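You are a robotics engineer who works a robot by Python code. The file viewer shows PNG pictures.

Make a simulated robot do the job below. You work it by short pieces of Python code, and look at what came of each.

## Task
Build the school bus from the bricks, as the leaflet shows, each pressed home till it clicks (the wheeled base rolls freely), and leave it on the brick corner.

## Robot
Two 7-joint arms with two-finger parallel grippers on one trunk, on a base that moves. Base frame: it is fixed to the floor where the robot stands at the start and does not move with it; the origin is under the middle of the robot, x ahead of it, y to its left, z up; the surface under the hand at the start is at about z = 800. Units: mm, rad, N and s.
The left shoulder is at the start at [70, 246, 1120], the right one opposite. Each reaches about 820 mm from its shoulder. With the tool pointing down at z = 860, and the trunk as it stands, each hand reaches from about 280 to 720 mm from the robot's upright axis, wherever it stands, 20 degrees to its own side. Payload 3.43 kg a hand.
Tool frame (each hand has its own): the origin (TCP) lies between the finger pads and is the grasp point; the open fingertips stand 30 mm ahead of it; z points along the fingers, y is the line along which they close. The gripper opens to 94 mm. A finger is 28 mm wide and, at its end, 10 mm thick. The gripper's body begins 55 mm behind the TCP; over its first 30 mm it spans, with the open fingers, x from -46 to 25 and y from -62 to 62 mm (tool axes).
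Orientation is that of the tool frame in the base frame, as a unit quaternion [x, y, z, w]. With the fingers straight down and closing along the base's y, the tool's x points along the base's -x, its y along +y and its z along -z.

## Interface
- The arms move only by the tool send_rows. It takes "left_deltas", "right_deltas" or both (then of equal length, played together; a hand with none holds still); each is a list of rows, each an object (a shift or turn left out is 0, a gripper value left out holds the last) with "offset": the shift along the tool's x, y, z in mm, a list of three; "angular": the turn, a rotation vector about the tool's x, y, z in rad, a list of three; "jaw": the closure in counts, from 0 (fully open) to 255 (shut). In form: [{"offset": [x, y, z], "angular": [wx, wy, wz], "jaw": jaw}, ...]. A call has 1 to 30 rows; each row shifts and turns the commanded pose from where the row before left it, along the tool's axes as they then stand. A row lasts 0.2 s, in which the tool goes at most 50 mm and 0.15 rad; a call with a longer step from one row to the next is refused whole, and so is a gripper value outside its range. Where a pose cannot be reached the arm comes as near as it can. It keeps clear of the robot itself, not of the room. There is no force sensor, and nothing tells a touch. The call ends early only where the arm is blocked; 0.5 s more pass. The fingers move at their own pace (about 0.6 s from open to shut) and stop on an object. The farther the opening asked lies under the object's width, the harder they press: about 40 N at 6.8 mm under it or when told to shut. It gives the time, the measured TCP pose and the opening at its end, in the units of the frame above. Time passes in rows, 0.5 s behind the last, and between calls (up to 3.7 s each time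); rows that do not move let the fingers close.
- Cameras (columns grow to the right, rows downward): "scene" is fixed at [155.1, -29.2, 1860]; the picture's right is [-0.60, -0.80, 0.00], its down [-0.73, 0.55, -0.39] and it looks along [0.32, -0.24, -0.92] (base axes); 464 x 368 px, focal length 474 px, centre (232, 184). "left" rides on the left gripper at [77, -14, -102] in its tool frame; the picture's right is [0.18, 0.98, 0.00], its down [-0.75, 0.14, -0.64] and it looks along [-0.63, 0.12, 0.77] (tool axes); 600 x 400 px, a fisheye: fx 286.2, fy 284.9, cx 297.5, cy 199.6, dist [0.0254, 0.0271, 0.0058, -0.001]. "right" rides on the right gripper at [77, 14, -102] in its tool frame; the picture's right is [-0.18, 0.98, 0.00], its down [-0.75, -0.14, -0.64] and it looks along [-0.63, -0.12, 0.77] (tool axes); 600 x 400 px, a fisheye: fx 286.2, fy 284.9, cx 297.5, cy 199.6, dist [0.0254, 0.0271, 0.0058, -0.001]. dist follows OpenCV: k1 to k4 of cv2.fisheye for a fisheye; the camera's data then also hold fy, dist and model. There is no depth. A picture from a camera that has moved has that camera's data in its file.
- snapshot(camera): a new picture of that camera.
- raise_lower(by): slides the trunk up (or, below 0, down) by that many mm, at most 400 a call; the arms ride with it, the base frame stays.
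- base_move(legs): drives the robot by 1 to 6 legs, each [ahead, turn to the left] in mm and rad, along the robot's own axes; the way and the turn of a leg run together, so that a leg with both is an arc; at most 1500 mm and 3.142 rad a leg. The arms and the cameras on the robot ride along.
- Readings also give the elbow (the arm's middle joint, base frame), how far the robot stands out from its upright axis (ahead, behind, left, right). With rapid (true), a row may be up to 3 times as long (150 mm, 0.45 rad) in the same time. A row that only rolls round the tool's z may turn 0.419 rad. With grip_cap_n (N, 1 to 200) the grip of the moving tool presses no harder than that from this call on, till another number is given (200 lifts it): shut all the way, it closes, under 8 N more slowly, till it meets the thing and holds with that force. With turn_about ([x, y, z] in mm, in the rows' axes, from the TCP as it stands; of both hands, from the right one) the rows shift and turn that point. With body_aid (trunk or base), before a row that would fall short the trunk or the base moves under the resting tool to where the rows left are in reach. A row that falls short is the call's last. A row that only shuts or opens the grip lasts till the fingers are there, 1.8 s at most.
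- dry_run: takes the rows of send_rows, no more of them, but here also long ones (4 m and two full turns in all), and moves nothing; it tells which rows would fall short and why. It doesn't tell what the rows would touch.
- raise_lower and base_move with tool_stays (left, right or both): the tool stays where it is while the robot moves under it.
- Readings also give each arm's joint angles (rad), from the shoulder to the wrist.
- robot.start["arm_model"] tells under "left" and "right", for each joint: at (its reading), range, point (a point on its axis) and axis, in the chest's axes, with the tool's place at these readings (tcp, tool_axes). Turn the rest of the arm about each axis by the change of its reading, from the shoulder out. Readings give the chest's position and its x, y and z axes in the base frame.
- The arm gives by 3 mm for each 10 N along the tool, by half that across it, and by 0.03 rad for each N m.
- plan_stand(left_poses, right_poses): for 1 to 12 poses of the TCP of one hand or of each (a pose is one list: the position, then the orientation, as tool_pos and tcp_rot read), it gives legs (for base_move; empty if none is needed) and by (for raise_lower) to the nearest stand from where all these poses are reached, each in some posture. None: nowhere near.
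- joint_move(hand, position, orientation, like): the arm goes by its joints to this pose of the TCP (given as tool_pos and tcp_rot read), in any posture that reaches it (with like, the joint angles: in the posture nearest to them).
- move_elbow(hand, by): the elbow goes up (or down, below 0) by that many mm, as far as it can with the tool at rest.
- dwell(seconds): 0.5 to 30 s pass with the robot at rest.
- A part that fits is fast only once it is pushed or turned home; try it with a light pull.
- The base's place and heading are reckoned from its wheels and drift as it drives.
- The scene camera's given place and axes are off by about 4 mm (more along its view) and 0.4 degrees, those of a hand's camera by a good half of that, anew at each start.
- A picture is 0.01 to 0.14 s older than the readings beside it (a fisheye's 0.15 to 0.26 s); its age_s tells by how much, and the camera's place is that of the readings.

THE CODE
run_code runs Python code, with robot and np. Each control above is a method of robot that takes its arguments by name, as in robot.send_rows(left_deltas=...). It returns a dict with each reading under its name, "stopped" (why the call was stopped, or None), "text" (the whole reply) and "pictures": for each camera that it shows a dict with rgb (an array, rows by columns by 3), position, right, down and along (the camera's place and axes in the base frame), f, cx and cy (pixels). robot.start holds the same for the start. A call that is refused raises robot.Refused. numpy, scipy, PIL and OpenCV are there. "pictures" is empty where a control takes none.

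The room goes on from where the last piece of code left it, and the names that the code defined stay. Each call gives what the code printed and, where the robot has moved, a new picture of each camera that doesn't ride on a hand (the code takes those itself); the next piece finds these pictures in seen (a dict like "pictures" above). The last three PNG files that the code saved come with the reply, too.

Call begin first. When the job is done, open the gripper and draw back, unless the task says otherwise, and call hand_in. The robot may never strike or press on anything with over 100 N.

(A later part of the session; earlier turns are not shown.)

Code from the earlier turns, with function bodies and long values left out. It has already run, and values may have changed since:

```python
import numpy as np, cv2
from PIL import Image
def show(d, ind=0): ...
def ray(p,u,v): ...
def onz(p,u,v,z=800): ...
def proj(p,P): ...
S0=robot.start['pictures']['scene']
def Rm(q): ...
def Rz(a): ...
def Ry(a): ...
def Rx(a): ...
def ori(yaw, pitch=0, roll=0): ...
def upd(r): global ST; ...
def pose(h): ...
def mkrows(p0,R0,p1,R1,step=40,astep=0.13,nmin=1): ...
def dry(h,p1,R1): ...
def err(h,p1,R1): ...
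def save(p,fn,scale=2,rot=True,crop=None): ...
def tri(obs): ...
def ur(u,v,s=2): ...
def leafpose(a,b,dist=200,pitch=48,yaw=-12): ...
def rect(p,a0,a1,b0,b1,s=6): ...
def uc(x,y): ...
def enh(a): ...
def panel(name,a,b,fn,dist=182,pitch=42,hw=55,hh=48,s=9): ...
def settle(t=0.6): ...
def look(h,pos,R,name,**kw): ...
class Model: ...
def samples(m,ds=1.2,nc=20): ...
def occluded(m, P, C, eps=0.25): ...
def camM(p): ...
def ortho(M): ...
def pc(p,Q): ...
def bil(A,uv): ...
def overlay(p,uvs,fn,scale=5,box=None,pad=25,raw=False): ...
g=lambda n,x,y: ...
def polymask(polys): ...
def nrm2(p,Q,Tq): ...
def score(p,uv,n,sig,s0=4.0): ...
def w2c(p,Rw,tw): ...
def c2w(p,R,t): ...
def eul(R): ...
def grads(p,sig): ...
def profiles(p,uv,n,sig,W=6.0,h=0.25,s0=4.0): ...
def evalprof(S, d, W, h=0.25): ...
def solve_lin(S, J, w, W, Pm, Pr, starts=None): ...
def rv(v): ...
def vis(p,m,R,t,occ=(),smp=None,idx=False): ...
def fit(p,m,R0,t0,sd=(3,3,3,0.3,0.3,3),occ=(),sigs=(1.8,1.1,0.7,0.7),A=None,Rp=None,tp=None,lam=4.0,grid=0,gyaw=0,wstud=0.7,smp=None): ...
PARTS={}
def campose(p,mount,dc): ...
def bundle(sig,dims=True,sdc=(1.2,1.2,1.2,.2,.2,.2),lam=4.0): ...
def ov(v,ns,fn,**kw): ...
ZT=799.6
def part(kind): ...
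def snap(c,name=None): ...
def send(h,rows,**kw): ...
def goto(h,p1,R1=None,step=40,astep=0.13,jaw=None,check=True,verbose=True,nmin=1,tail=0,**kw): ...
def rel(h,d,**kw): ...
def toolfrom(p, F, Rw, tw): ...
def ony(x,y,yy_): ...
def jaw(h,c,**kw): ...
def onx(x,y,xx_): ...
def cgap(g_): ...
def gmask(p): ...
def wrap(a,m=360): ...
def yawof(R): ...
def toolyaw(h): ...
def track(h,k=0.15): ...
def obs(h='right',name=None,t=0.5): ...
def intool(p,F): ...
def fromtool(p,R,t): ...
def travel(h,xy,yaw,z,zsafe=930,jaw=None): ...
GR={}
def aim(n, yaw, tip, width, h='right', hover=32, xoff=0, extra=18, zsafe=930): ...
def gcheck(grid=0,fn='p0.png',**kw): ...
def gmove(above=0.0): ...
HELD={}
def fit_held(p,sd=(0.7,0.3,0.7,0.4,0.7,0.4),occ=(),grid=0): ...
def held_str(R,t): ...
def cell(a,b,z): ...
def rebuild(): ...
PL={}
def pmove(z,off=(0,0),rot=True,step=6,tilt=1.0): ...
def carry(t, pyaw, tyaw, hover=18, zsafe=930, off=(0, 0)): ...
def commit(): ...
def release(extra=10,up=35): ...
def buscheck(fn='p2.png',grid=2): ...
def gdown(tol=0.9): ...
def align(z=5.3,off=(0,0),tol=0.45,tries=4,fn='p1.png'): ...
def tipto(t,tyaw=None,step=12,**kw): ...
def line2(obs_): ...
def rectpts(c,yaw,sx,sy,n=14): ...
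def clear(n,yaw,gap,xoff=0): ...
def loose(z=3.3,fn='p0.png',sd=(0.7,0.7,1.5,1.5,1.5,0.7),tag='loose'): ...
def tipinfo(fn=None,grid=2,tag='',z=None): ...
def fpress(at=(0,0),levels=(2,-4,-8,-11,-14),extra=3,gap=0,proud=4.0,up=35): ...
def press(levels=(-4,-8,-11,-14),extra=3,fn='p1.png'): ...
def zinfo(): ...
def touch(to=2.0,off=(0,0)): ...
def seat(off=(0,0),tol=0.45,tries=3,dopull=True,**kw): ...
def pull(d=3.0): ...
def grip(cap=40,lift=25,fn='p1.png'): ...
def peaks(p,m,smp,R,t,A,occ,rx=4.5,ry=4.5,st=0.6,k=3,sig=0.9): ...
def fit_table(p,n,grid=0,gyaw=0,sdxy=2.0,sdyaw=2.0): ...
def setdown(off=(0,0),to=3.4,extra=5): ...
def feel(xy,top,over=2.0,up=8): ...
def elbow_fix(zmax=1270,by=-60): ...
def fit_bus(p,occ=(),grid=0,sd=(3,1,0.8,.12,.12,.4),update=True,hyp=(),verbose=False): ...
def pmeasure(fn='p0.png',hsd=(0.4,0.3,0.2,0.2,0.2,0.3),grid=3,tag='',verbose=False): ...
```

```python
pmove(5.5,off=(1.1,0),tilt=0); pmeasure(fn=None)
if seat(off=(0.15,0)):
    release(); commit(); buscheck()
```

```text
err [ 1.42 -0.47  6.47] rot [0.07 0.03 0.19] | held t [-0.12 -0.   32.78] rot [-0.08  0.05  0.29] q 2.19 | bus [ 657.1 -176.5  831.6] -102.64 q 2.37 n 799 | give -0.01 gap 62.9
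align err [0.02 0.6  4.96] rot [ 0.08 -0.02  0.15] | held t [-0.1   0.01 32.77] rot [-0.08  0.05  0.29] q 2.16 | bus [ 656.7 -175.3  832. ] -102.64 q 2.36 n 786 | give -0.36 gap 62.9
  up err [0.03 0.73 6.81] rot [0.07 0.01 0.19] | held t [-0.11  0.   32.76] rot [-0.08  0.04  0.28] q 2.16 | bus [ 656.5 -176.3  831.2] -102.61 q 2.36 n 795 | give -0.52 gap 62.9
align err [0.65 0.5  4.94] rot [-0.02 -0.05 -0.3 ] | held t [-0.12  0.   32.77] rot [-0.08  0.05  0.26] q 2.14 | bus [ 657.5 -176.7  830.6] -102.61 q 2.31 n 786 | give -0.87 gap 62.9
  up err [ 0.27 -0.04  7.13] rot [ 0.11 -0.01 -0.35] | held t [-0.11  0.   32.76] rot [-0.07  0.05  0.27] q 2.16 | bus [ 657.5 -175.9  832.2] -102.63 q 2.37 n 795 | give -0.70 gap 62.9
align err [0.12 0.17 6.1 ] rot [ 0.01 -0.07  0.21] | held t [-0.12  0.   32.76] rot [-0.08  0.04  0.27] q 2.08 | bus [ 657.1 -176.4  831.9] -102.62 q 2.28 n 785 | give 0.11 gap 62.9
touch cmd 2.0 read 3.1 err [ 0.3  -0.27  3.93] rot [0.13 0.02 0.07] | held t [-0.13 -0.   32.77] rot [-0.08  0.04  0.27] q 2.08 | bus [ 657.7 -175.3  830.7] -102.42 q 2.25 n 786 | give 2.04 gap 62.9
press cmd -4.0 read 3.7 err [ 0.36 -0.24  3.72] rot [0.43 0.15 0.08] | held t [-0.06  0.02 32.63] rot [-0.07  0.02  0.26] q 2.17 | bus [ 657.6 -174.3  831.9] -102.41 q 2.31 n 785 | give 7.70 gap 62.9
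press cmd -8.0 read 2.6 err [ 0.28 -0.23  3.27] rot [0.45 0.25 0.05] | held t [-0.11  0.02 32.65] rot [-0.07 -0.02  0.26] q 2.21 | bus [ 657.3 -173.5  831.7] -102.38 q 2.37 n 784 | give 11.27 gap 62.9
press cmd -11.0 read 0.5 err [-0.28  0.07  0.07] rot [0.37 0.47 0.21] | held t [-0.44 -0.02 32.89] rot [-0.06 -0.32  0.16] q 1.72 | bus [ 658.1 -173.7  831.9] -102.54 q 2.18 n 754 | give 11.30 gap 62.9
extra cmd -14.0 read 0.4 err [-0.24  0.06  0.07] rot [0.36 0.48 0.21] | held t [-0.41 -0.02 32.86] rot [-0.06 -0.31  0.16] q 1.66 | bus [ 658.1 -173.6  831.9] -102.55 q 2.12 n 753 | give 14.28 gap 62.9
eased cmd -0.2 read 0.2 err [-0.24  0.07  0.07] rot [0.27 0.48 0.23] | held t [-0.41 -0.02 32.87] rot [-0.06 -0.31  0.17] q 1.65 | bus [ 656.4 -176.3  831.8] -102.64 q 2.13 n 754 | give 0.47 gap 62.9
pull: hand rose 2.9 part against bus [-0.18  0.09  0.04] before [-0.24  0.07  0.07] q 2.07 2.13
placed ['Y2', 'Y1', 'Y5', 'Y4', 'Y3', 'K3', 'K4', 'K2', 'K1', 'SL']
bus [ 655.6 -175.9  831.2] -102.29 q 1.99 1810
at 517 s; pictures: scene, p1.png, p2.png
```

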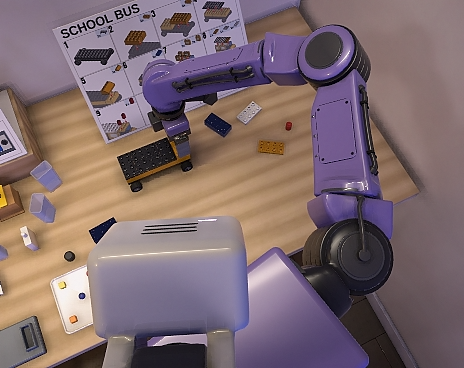

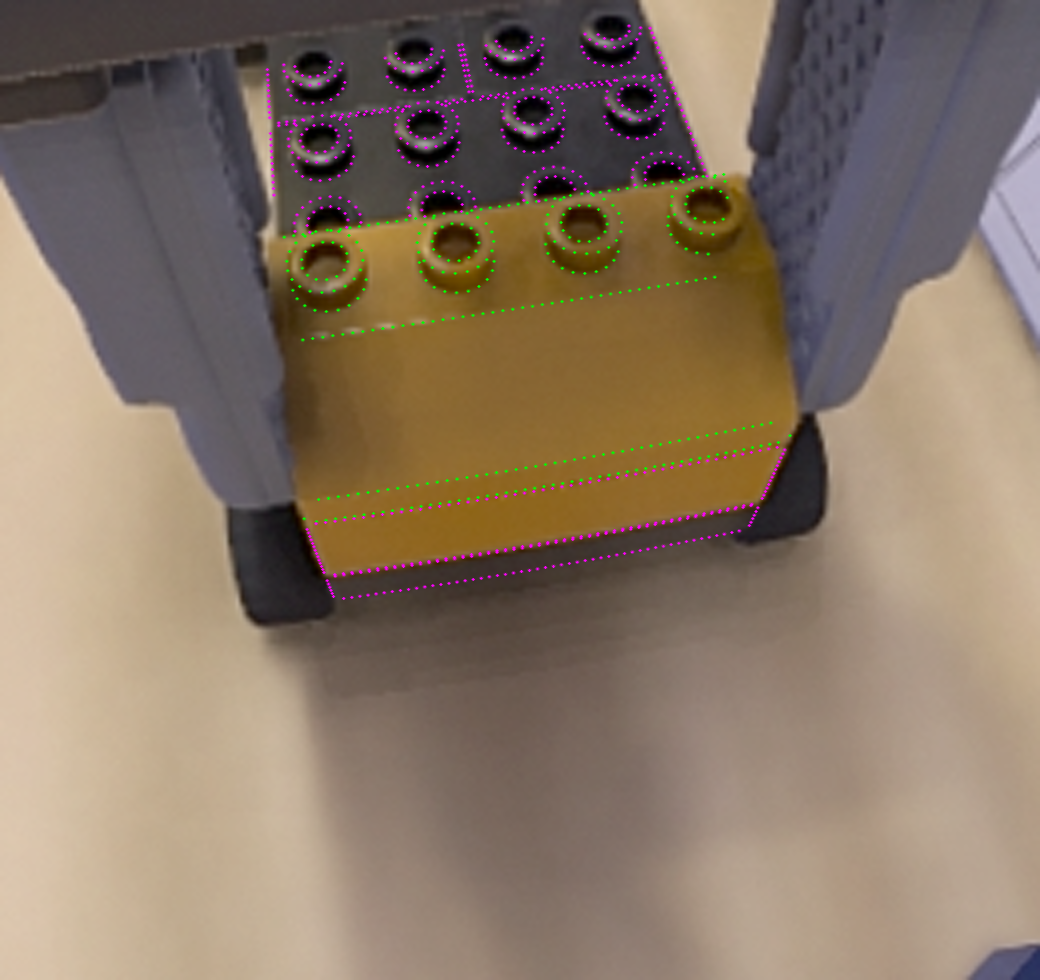

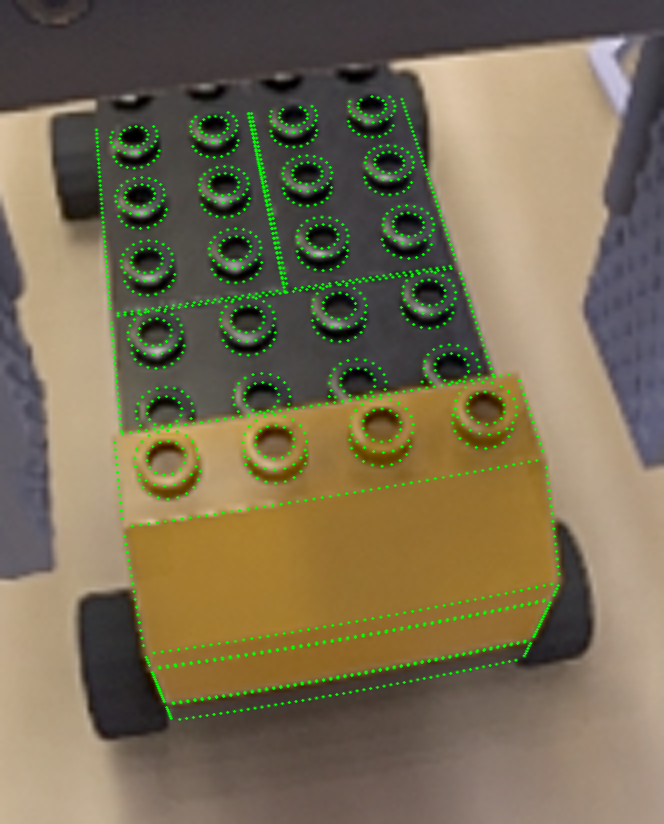

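```python
F=aim('B2',105.8,6,64,extra=16,zsafe=945)
gmove(above=8); gcheck(fn='p1.png')
```

```text
travel: at [653.2, -362.3, 868.9] yaw 105.8 elbow [379.6, -455.6, 1231.0] q [1.648, 0.895, 0.935, 1.391, -1.073, -1.194, -1.082]
B2 world [ 653.2 -361.6  799.7] -164.0 q 2.07 n 584 | in tool [-1.83  0.47 68.2 ] to go [ -0.9    1.66 -32.2 ] dyaw 0.3
B2 world [ 653.  -360.8  799.6] -164.0 q 1.92 n 584 | in tool [ 0.42 -0.16 44.48] to go [ 0.28 -0.34 -8.48] dyaw -0.15
at 523 s; pictures: scene, p0.png, p1.png
```

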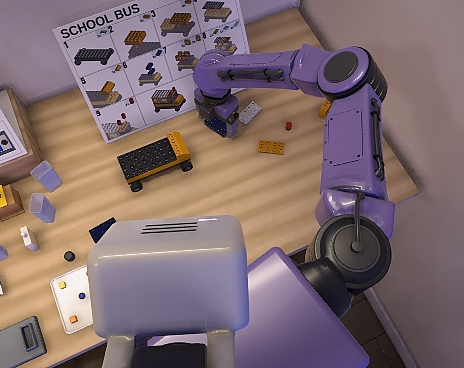

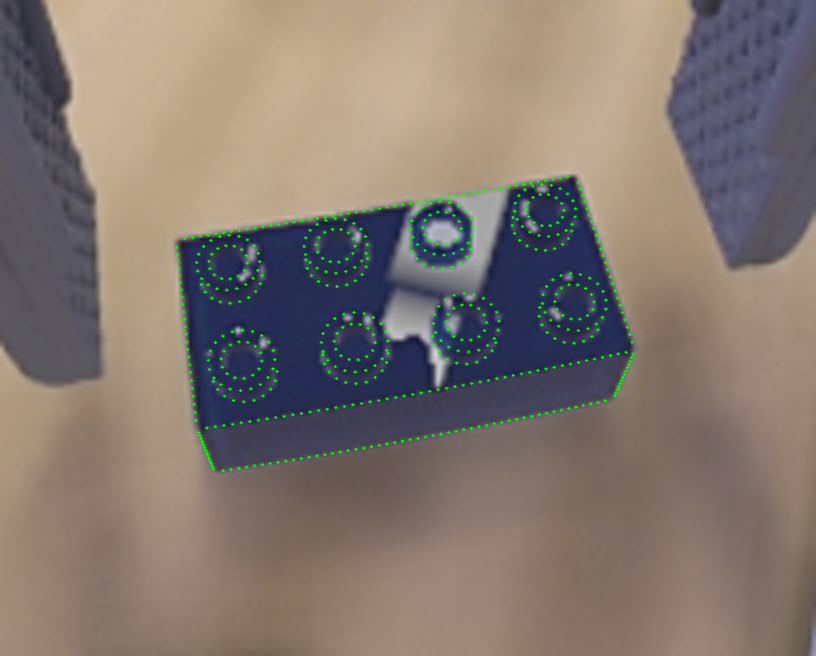

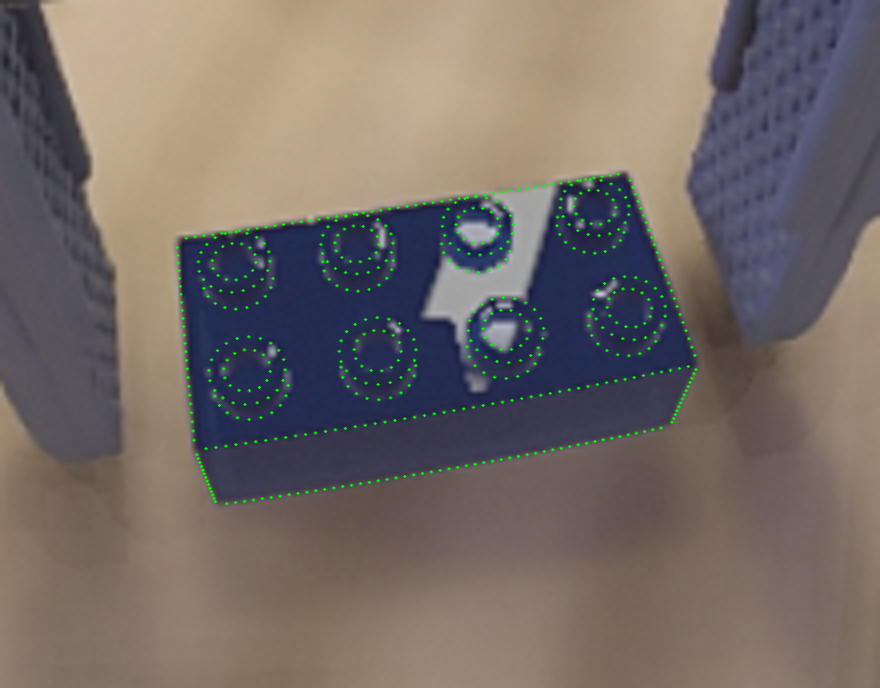

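```python
gdown(tol=0.8); F=grip()
carry(cell(7,2,25.6),90,77.5,hover=25,off=(-2.2,0),zsafe=945); PL['occ']=True; pmeasure(fn='p2.png')
pmove(9,off=(-1.8,0),tilt=0.5); pmeasure(fn='p2.png')
```

```text
B2 world [ 652.8 -360.8  800.4] -163.8 q 1.82 n 578 | in tool [ 0.14 -0.03 35.71] to go [ 0.07 -0.12  0.29] dyaw -0.02
gap 62.1 62.1
held free t [-0.03 -0.09 35.53] rot [-0.34 -0.32 -0.42] q 1.94
held t [-0.01 -0.1  35.6 ] rot [-0.01 -0.04 -0.13] q 1.93 n 457 gap 62.1
travel: at [649.7, -206.0, 917.4] yaw 77.6 elbow [426.8, -391.7, 1281.5] q [1.862, 0.592, 0.808, 1.559, -0.956, -1.166, -0.246]
 err [ 0.57  1.36 23.82] rot [-0.08  0.18  0.01] | held t [ 0.11 -0.18 35.61] rot [-0.06 -0.05 -0.11] q 1.43 | bus [ 655.8 -175.1  832.2] -102.34 q 1.87 n 1529 | give -1.10 gap 62.1
 err [-2.47 -1.2   9.29] rot [-0.06  0.05  0.07] | held t [ 0.19 -0.12 35.55] rot [-0.04 -0.04 -0.12] q 1.43 | bus [ 657.  -175.5  831.7] -102.37 q 1.83 n 1403 | give -0.87 gap 62.1
at 533 s; pictures: scene, p0.png, p1.png, p2.png
```

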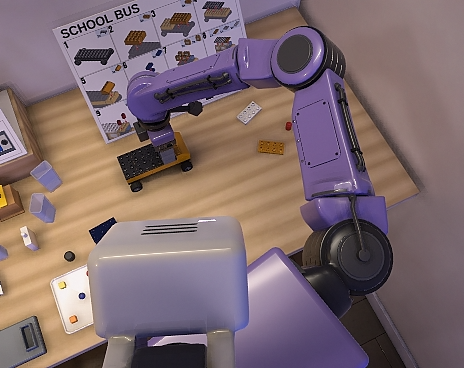

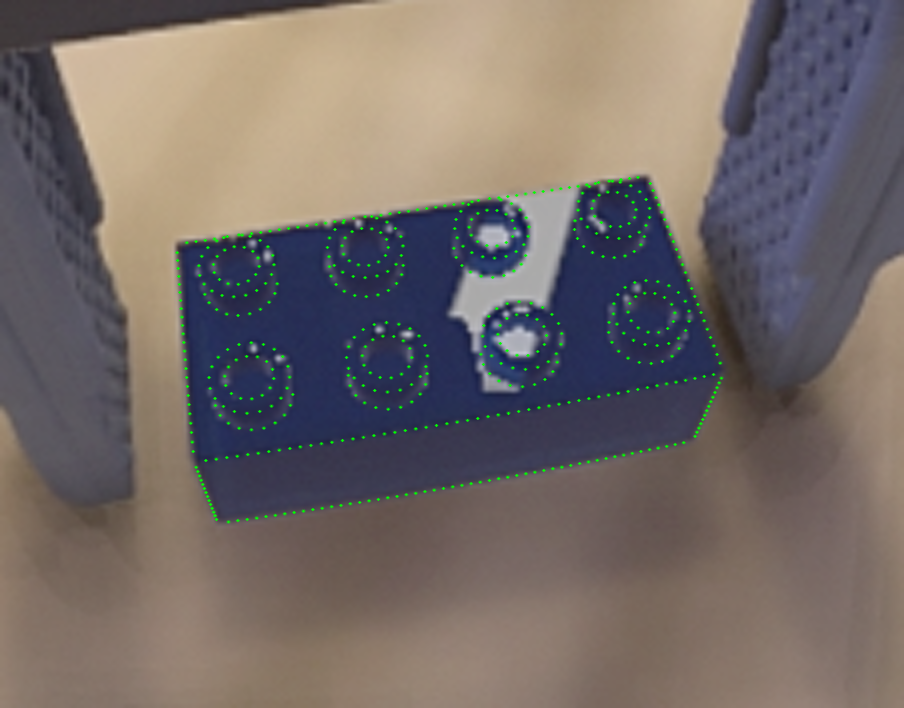

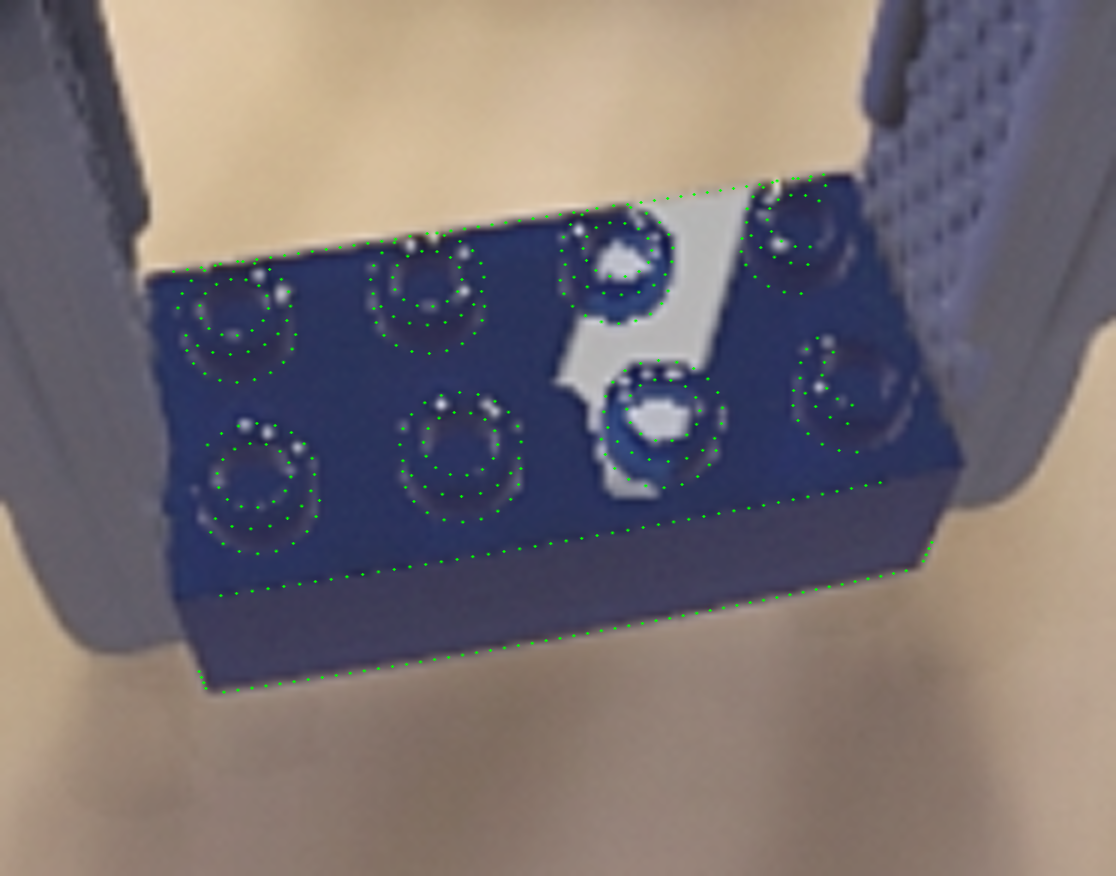

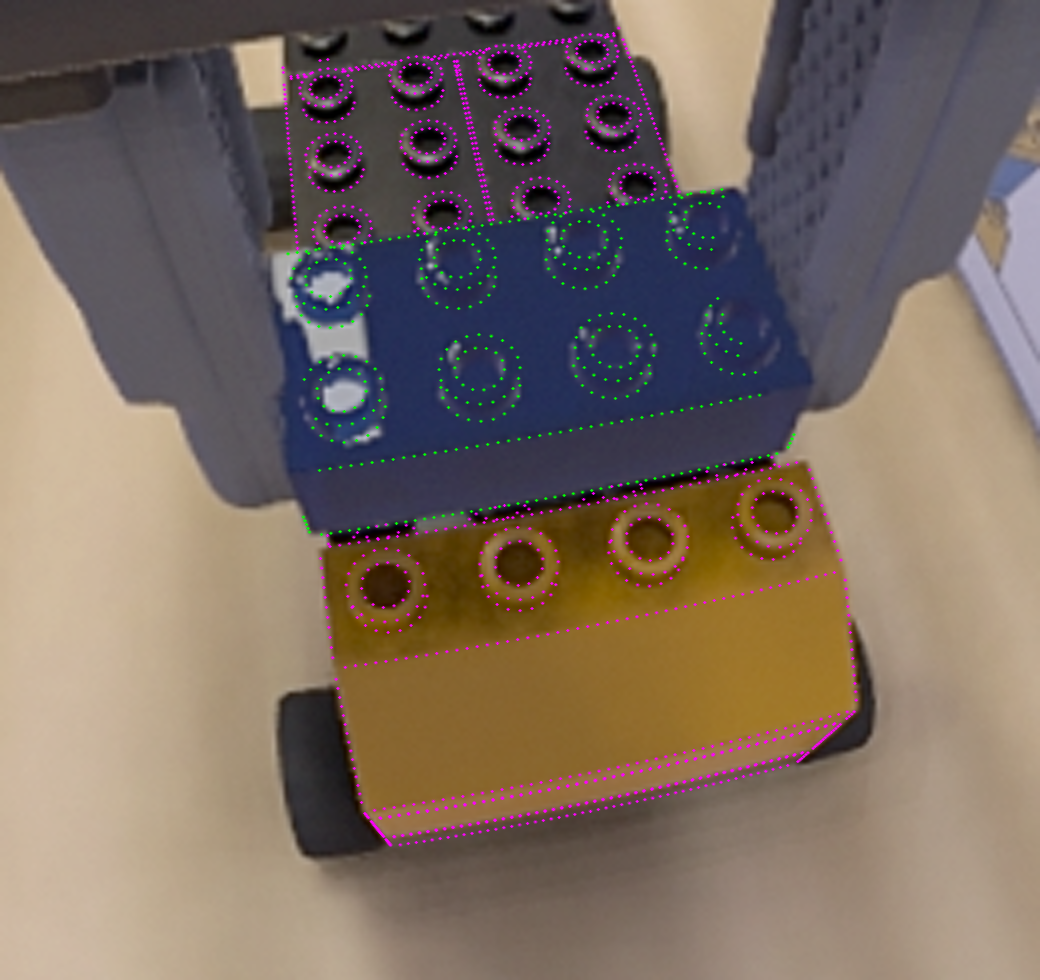

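```python
if seat(off=(-0.15,0)):
    release(); commit(); buscheck()
```

```text
align err [-1.07  0.1   6.16] rot [-0.02  0.05  0.07] | held t [-0.01  0.06 35.55] rot [ 0.01 -0.11 -0.11] q 1.22 | bus [ 656.6 -176.7  832.3] -102.40 q 1.89 n 1283 | give -0.01 gap 62.1
  up err [-1.13  0.39  8.14] rot [ 0.05  0.05 -0.01] | held t [ 0.02  0.02 35.53] rot [-0.02 -0.12 -0.03] q 1.36 | bus [ 656.8 -175.1  832.4] -102.42 q 1.90 n 1337 | give -0.05 gap 62.1
align err [-0.32  0.21  5.76] rot [-0.05  0.08  0.08] | held t [-0.03 -0.13 35.54] rot [-0.04 -0.13 -0.13] q 1.17 | bus [ 655.9 -176.2  831.5] -102.35 q 1.91 n 1285 | give 0.42 gap 62.1
touch cmd 2.0 read 4.0 err [-0.02  0.11  3.33] rot [0.15 0.03 0.05] | held t [ 0.08 -0.1  35.6 ] rot [-0.03 -0.06 -0.12] q 1.14 | bus [ 656.3 -176.2  831.6] -102.39 q 1.90 n 1244 | give 1.82 gap 62.1
press cmd -4.0 read 2.5 err [-0.02  0.09  2.91] rot [0.43 0.31 0.03] | held t [ 0.07 -0.07 35.57] rot [-0.08 -0.14 -0.12] q 1.15 | bus [ 657.  -173.5  831.6] -102.41 q 1.88 n 1236 | give 7.36 gap 62.1
press cmd -8.0 read 2.2 err [-0.05  0.15  2.63] rot [0.53 0.34 0.02] | held t [ 0.05 -0.11 35.59] rot [-0.04 -0.11 -0.1 ] q 1.15 | bus [ 657.1 -173.2  831.6] -102.41 q 1.85 n 1231 | give 11.10 gap 62.1
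press cmd -11.0 read 0.5 err [-0.07  0.16 -0.08] rot [0.42 0.22 0.01] | held t [ 0.05 -0.1  35.62] rot [-0.06 -0.09 -0.09] q 1.14 | bus [ 656.9 -174.   831.2] -102.47 q 1.79 n 1214 | give 11.43 gap 62.1
extra cmd -14.0 read 0.4 err [-0.09  0.19 -0.29] rot [0.25 0.19 0.02] | held t [ 0.02 -0.12 35.65] rot [-0.06 -0.08 -0.1 ] q 1.15 | bus [ 656.9 -173.6  831.7] -102.37 q 1.84 n 1207 | give 14.24 gap 62.1
eased cmd -0.5 read -0.2 err [-0.08  0.21 -0.23] rot [0.14 0.18 0.03] | held t [ 0.03 -0.15 35.64] rot [-0.09 -0.09 -0.12] q 1.15 | bus [ 656.8 -175.5  832.1] -102.34 q 1.82 n 1207 | give 0.78 gap 62.1
pull: hand rose 1.2 part against bus [-0.14  0.19 -0.23] before [-0.08  0.21 -0.23] q 1.82 1.82
placed ['Y2', 'Y1', 'Y5', 'Y4', 'Y3', 'K3', 'K4', 'K2', 'K1', 'SL', 'B2']
bus [ 656.4 -175.9  832.2] -102.33 q 1.85 2396
at 550 s; pictures: scene, p1.png, p2.png
```

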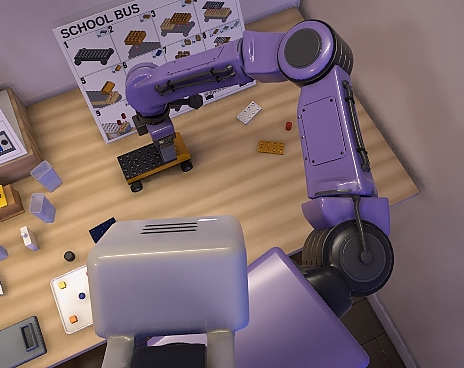

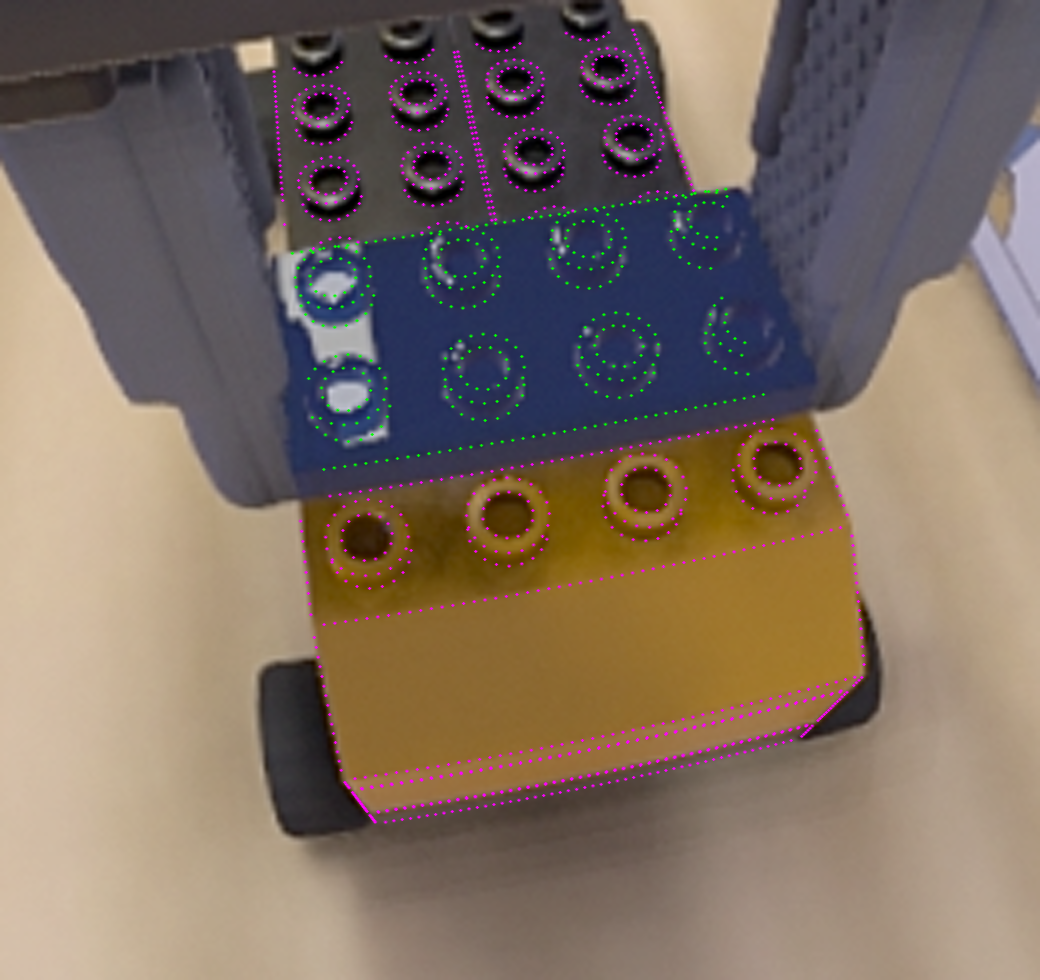

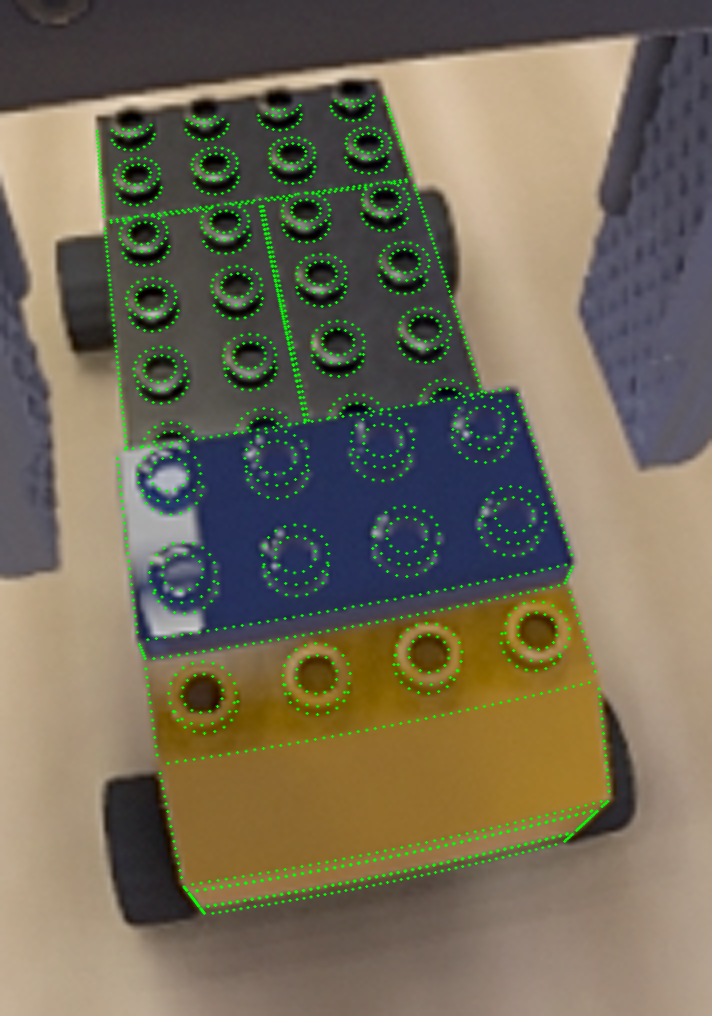

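```python
S1=seen['scene']
for n,q in dict(cup1=(163,558),cup2=(150,655),bottle=(103,740),knob=(208,772),trayc=(290,785),trayd=(347,937)).items(): print(n,(onz(S0,q[0]/3,q[1]/3,ZT)+[-7,5,0]).round())
print('cup2 top',tri([(S0,122/3,610/3),g('d12',55,225)])[0].round())
F=aim('B1',-5.4,6,64,extra=14,zsafe=950,hover=45); save(GR['p'],'p1.png')
```

```text
cup1 [767.  50. 800.]
cup2 [700.  98. 800.]
bottle [660. 160. 800.]
knob [589. 108. 800.]
trayc [543.  64. 800.]
trayd [421.  88. 800.]
cup2 top [627.  94. 944.]
travel: at [585.8, 10.6, 880.0] yaw -5.3 elbow [455.9, -193.4, 1302.4] q [1.906, -0.119, 0.646, 1.447, -0.67, -0.876, 1.417]
B1 world [585.4  11.9 799.8] -95.4 q 1.73 n 584 | in tool [ 0.9   0.45 80.08] to go [ -1.03   0.56 -44.08] dyaw -0.21
at 555 s; pictures: scene, p0.png, p1.png
```

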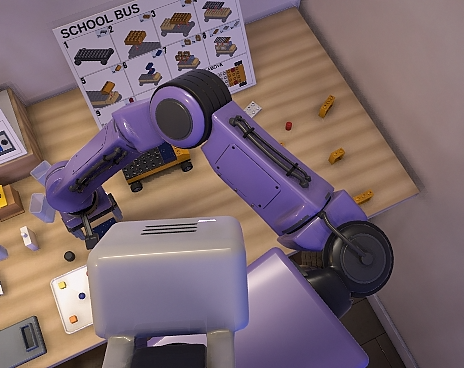

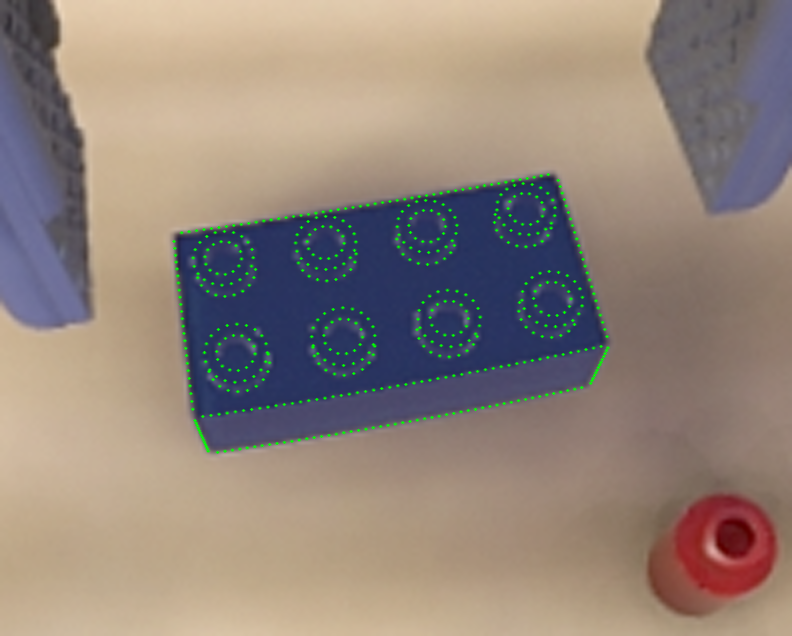

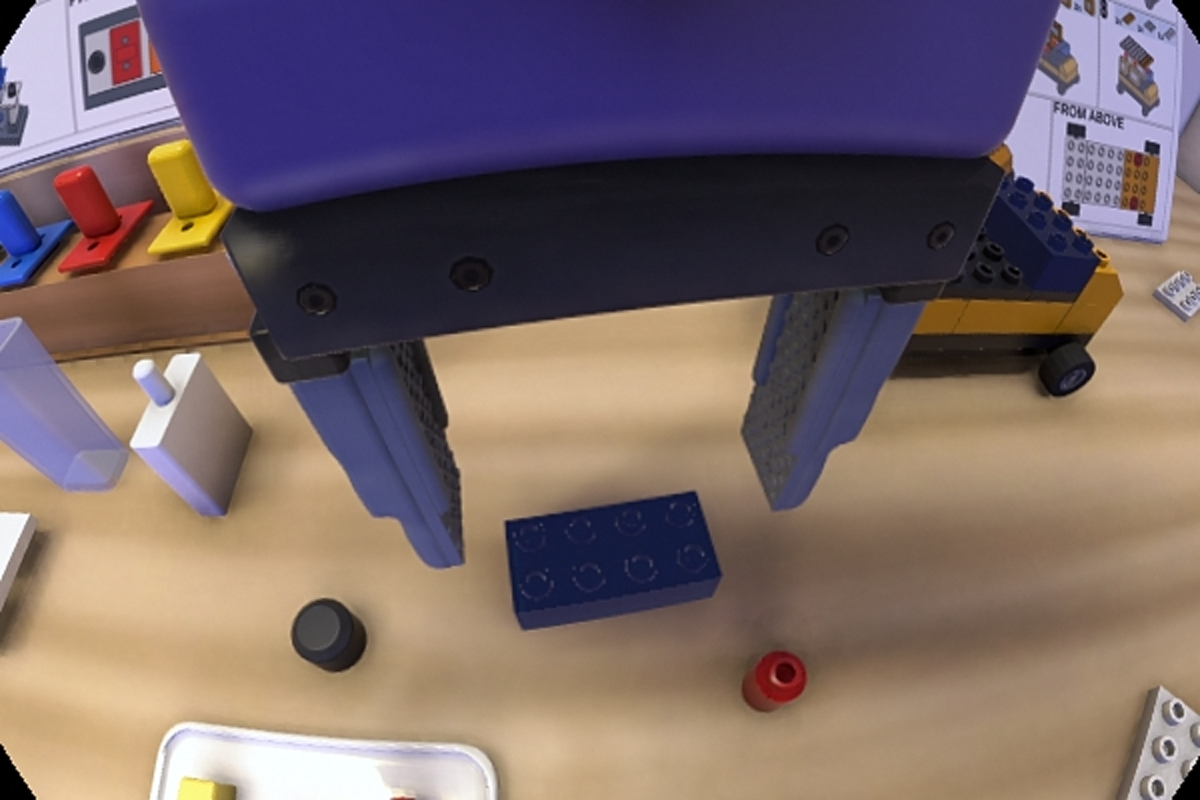

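```python
gmove(above=8); gcheck(); gdown(tol=0.8); F=grip()
carry(cell(7,2,44.8),90,77.5,hover=22,zsafe=955); pmeasure(fn='p2.png')
pmove(9,tilt=0.5); pmeasure(fn='p2.png')
```

```text
B1 world [586.2  11.6 799.4] -95.3 q 1.6 n 584 | in tool [-1.83  0.31 43.68] to go [ 1.8   0.11 -7.69] dyaw 0.35
B1 world [586.   11.9 799.7] -95.4 q 1.52 n 580 | in tool [-0.3 -0.4 36.5] to go [ 0.26 -0.43 -0.5 ] dyaw -0.19
gap 62.3 62.3
held free t [-0.24  0.11 36.47] rot [ 0.42 -0.54  0.02] q 1.49
held t [-0.15  0.22 36.47] rot [ 0.08 -0.08 -0.08] q 1.47 n 464 gap 62.3
travel: at [650.5, -205.8, 935.6] yaw 77.7 elbow [423.7, -393.6, 1288.9] q [1.885, 0.607, 0.829, 1.573, -0.934, -1.216, -0.236]
 err [-0.42  0.99 22.31] rot [-0.22  0.07  0.17] | held t [-0.09 -0.01 36.42] rot [ 0.04 -0.18 -0.13] q 1.27 | bus [ 655.9 -175.1  831.9] -102.48 q 1.94 n 1689 | give 0.17 gap 62.3
 err [0.16 0.22 9.39] rot [-0.23  0.13  0.21] | held t [-0.04 -0.15 36.29] rot [-0.02 -0.19 -0.14] q 1.26 | bus [ 656.4 -176.1  831.9] -102.41 q 1.82 n 1551 | give 0.43 gap 62.3
at 568 s; pictures: scene, p0.png, p1.png, p2.png
```

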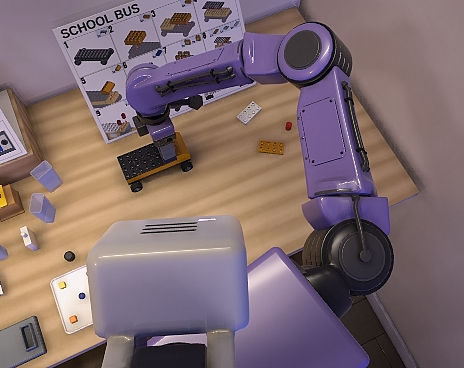

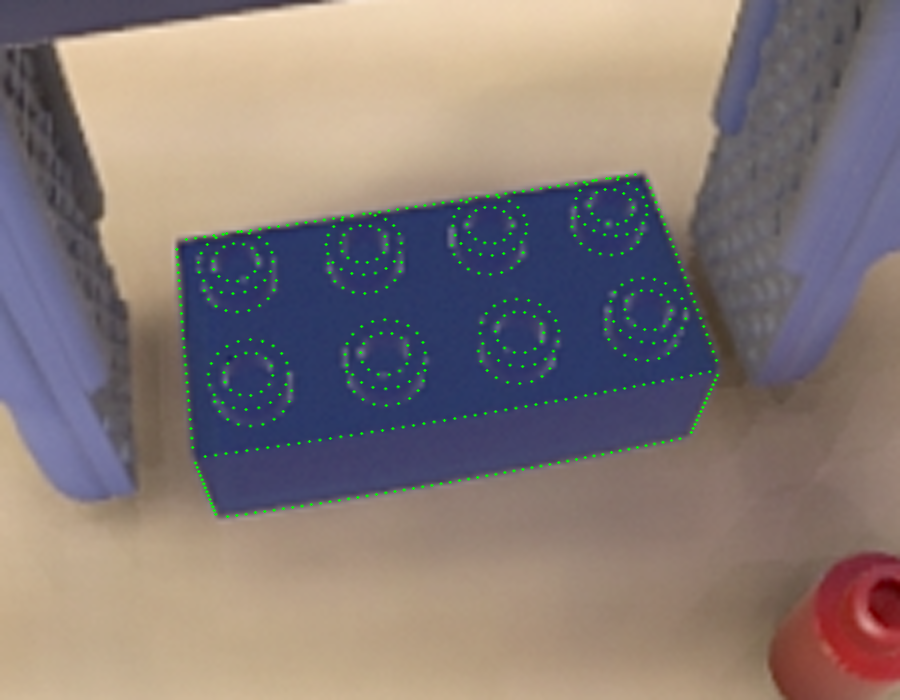

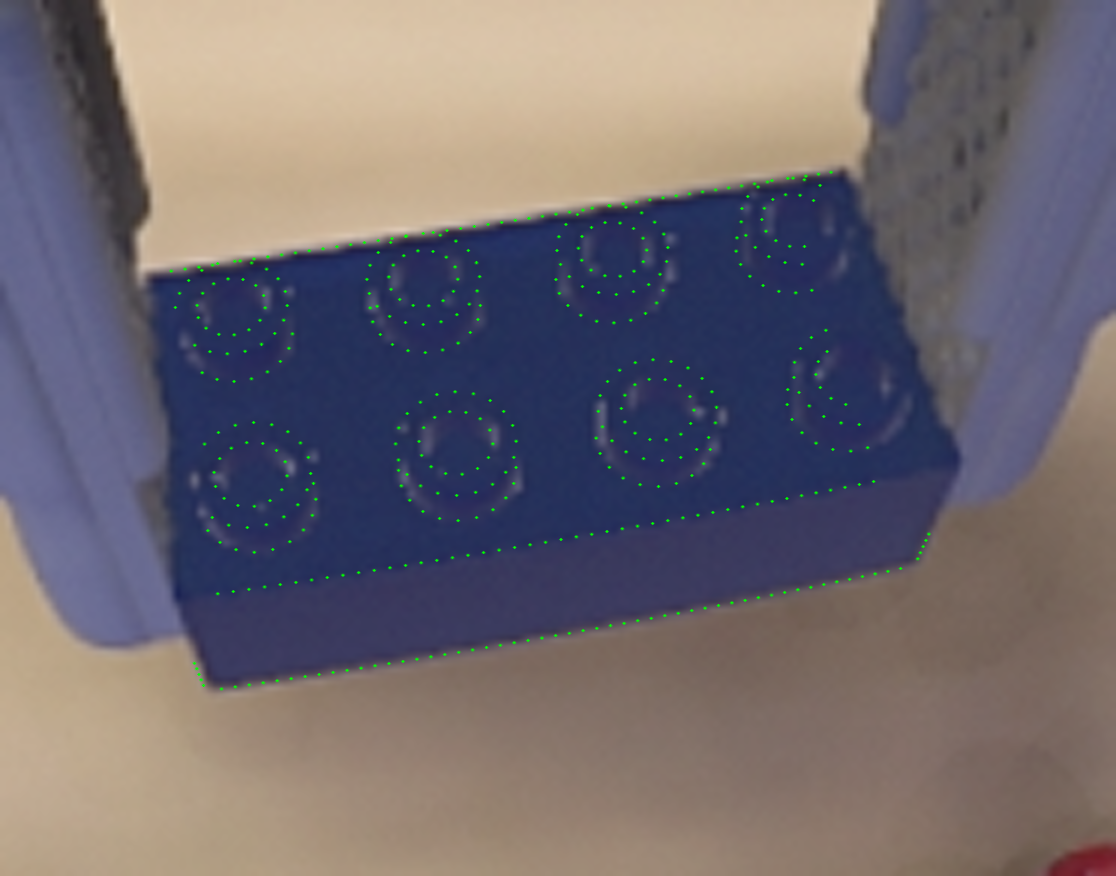

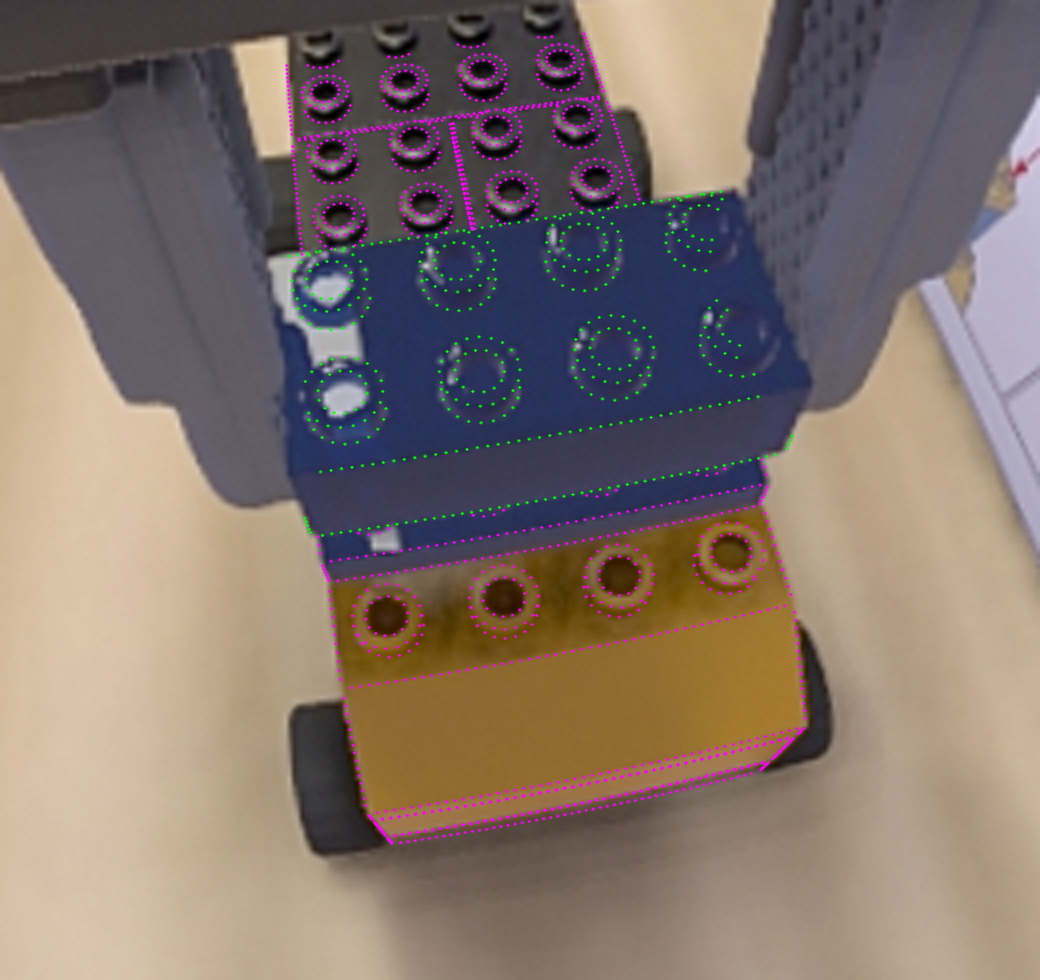

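```python
HELD['t'][1]=-0.06
if seat():
    release(); commit(); buscheck()
```

```text
align err [-0.21 -0.73  5.05] rot [ 0.27 -0.08 -0.36] | held t [-0.11  0.01 36.47] rot [ 0.08 -0.16 -0.11] q 1.25 | bus [ 656.3 -175.2  831.4] -102.36 q 1.84 n 1470 | give 0.35 gap 62.3
  up err [-0.22 -0.48  7.13] rot [ 0.29 -0.12 -0.35] | held t [-0.04 -0.07 36.42] rot [ 0.06 -0.15 -0.09] q 1.19 | bus [ 655.5 -175.9  830.9] -102.32 q 1.79 n 1517 | give 0.39 gap 62.3
align err [0.03 0.47 5.84] rot [ 0.29 -0.04  0.17] | held t [-0.07 -0.06 36.41] rot [ 0.06 -0.17 -0.1 ] q 1.21 | bus [ 656.7 -175.1  831.3] -102.26 q 1.78 n 1498 | give 0.92 gap 62.3
  up err [0.53 0.5  7.37] rot [ 0.28 -0.1   0.14] | held t [-0.08 -0.1  36.41] rot [ 0.04 -0.17 -0.08] q 1.24 | bus [ 656.1 -175.6  831.7] -102.30 q 1.84 n 1507 | give 0.44 gap 62.3
align err [-0.09 -0.48  6.02] rot [ 0.25 -0.07  0.15] | held t [-0.09 -0.03 36.44] rot [ 0.06 -0.17 -0.1 ] q 1.25 | bus [ 655.5 -175.6  831.7] -102.35 q 1.83 n 1499 | give 1.19 gap 62.3
  up err [-0.51 -0.8   7.51] rot [ 0.3  -0.08  0.19] | held t [-0.06 -0.01 36.37] rot [ 0.08 -0.16 -0.13] q 1.22 | bus [ 656.  -175.6  831.7] -102.38 q 1.85 n 1520 | give 0.61 gap 62.3
align err [-0.3   0.3   5.03] rot [ 0.2  -0.14 -0.37] | held t [-0.07 -0.14 36.4 ] rot [ 0.04 -0.17 -0.1 ] q 1.26 | bus [ 655.9 -175.7  831.6] -102.29 q 1.87 n 1487 | give 0.37 gap 62.3
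touch cmd 2.0 read 2.7 err [ 0.04 -0.04  3.32] rot [ 0.39 -0.06 -0.2 ] | held t [-0.08 -0.   36.43] rot [ 0.08 -0.18 -0.08] q 1.20 | bus [ 656.8 -176.3  831.6] -102.50 q 1.81 n 1474 | give 1.72 gap 62.3
press cmd -4.0 read 2.5 err [ 0.   -0.04  2.92] rot [ 0.59  0.43 -0.22] | held t [-0.13 -0.01 36.38] rot [ 0.07 -0.42 -0.06] q 1.23 | bus [ 656.7 -175.2  831.5] -102.52 q 1.84 n 1450 | give 7.26 gap 62.3
press cmd -8.0 read 2.7 err [-0.24  0.12 -0.01] rot [ 0.46  0.78 -0.13] | held t [-0.32 -0.11 36.44] rot [ 0.03 -0.62 -0.15] q 1.09 | bus [ 656.3 -174.5  830.9] -102.42 q 1.69 n 1448 | give 8.39 gap 62.3
extra cmd -11.0 read -0.8 err [-0.24  0.09 -0.06] rot [ 0.48  0.74 -0.12] | held t [-0.34 -0.09 36.47] rot [ 0.04 -0.62 -0.15] q 1.15 | bus [ 656.4 -174.5  830.9] -102.42 q 1.77 n 1447 | give 11.38 gap 62.3
eased cmd -0.3 read 0.5 err [-0.18  0.14 -0.01] rot [ 0.27  0.78 -0.15] | held t [-0.33 -0.09 36.46] rot [ 0.03 -0.63 -0.13] q 1.14 | bus [ 656.4 -176.4  832.5] -102.50 q 1.75 n 1471 | give 0.67 gap 62.3
pull: hand rose 0.5 part against bus [-0.15  0.13 -0.05] before [-0.18  0.14 -0.01] q 1.71 1.75
placed ['Y2', 'Y1', 'Y5', 'Y4', 'Y3', 'K3', 'K4', 'K2', 'K1', 'SL', 'B2', 'B1']
bus [ 656.  -176.1  830.8] -102.59 q 1.8 2550
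at 587 s; pictures: scene, p1.png, p2.png
```

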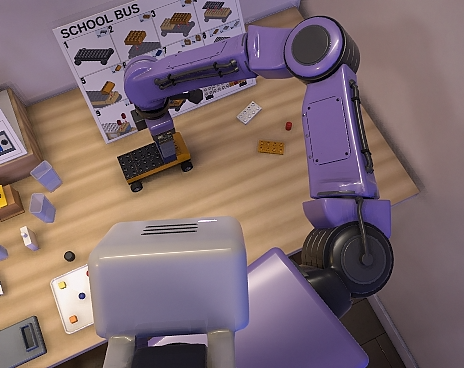

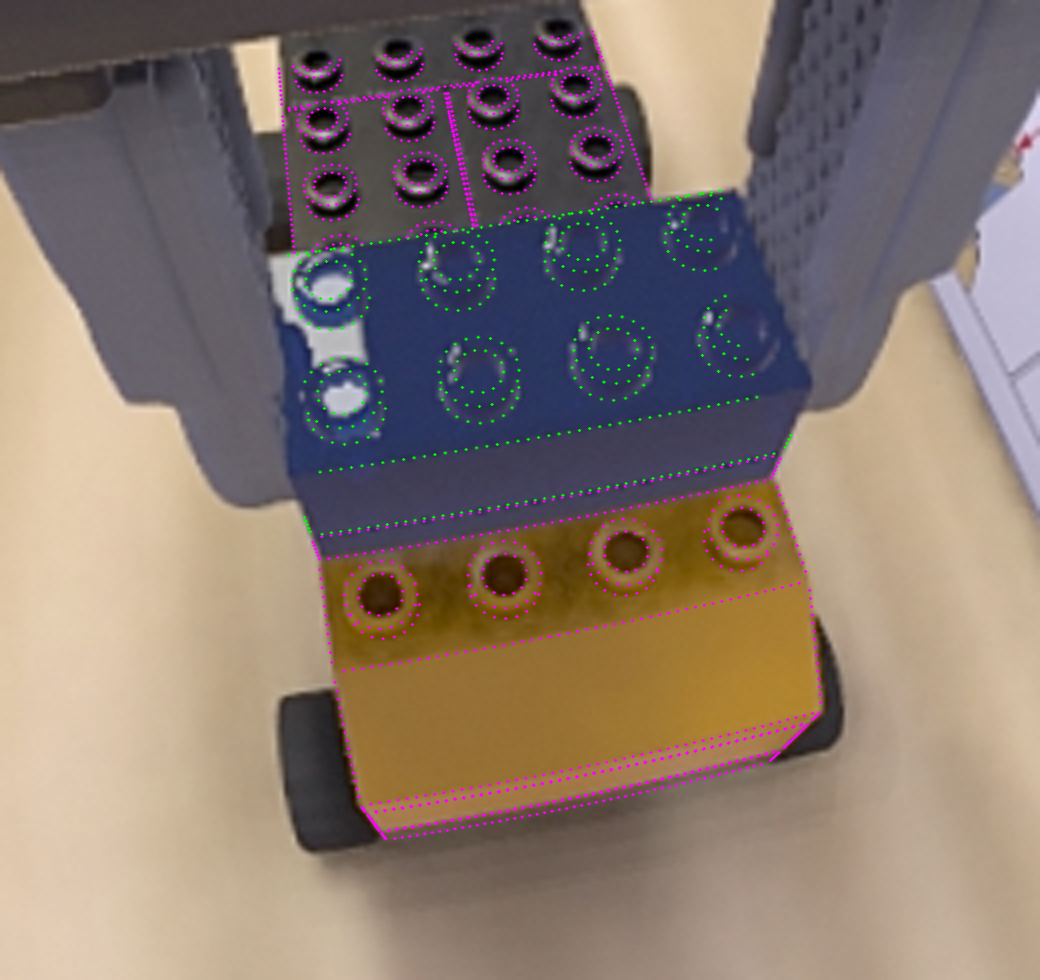

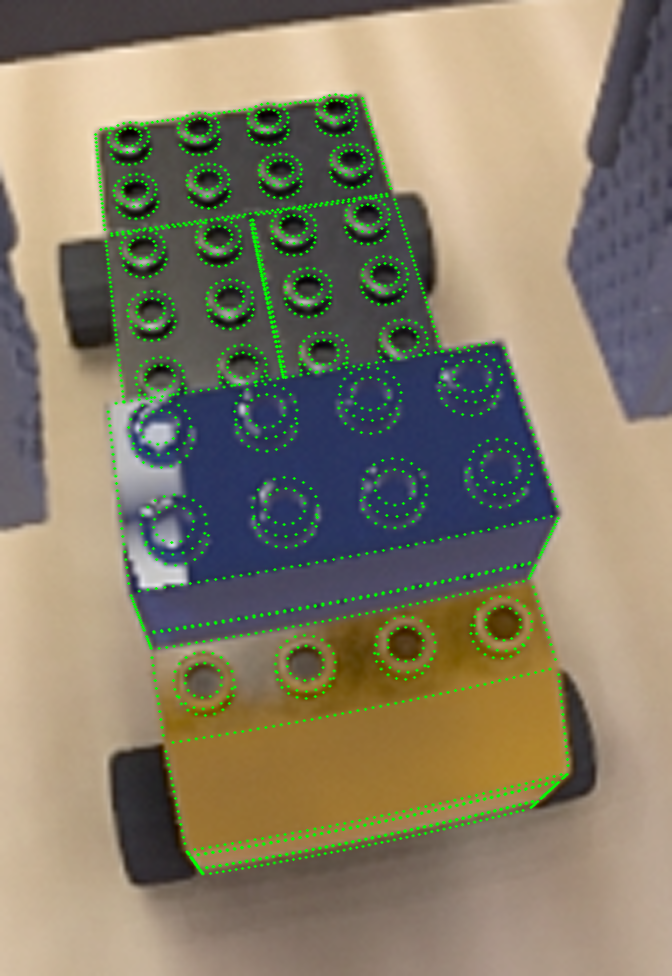

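```python
U=PARTS['U2']
def wview(n,yaw,fn,back=25,z=885):
    c=PARTS[n]['xy']+ori(yaw)[:2,0]*back
    travel('right',c,yaw,z,zsafe=960,jaw=0); p=obs(name=f'{n}_{int(yaw)}'); F=fit_table(p,n,grid=3,gyaw=3); print(F['tw'].round(1),round(yawof(F['Rw']),1),round(F['q'],2))
    a=overlay(p,[F['uv']],None,scale=9,pad=12,raw=True); b=overlay(p,[F['uv']],None,scale=9,pad=12); Image.fromarray(np.concatenate([a,b],1)).save(fn); return p,F
p,F=wview('U2',-8.5,'p0.png')
travel('right',[460,-480],80,930,zsafe=930)
p,F=wview('U2',150,'p1.png')
```

```text
travel: at [379.4, -532.5, 884.7] yaw -8.5 elbow [49.9, -472.7, 1095.7] q [2.244, 2.332, 0.775, 2.025, -1.491, -1.868, 0.627]
[ 404.5 -538.5  799.5] -96.8 2.02
travel: at [459.1, -479.2, 928.5] yaw 80.0 elbow [126.5, -509.0, 1119.0] q [2.473, 2.053, 0.572, 2.032, -1.333, -1.962, -0.581]
travel: at [425.7, -551.4, 885.3] yaw 150.0 elbow [96.3, -474.0, 1070.5] q [2.534, 2.293, 0.632, 1.869, -1.489, -2.005, -2.108]
[ 403.3 -538.2  799.6] -96.4 2.26
at 601 s; pictures: scene, p0.png, p1.png
```

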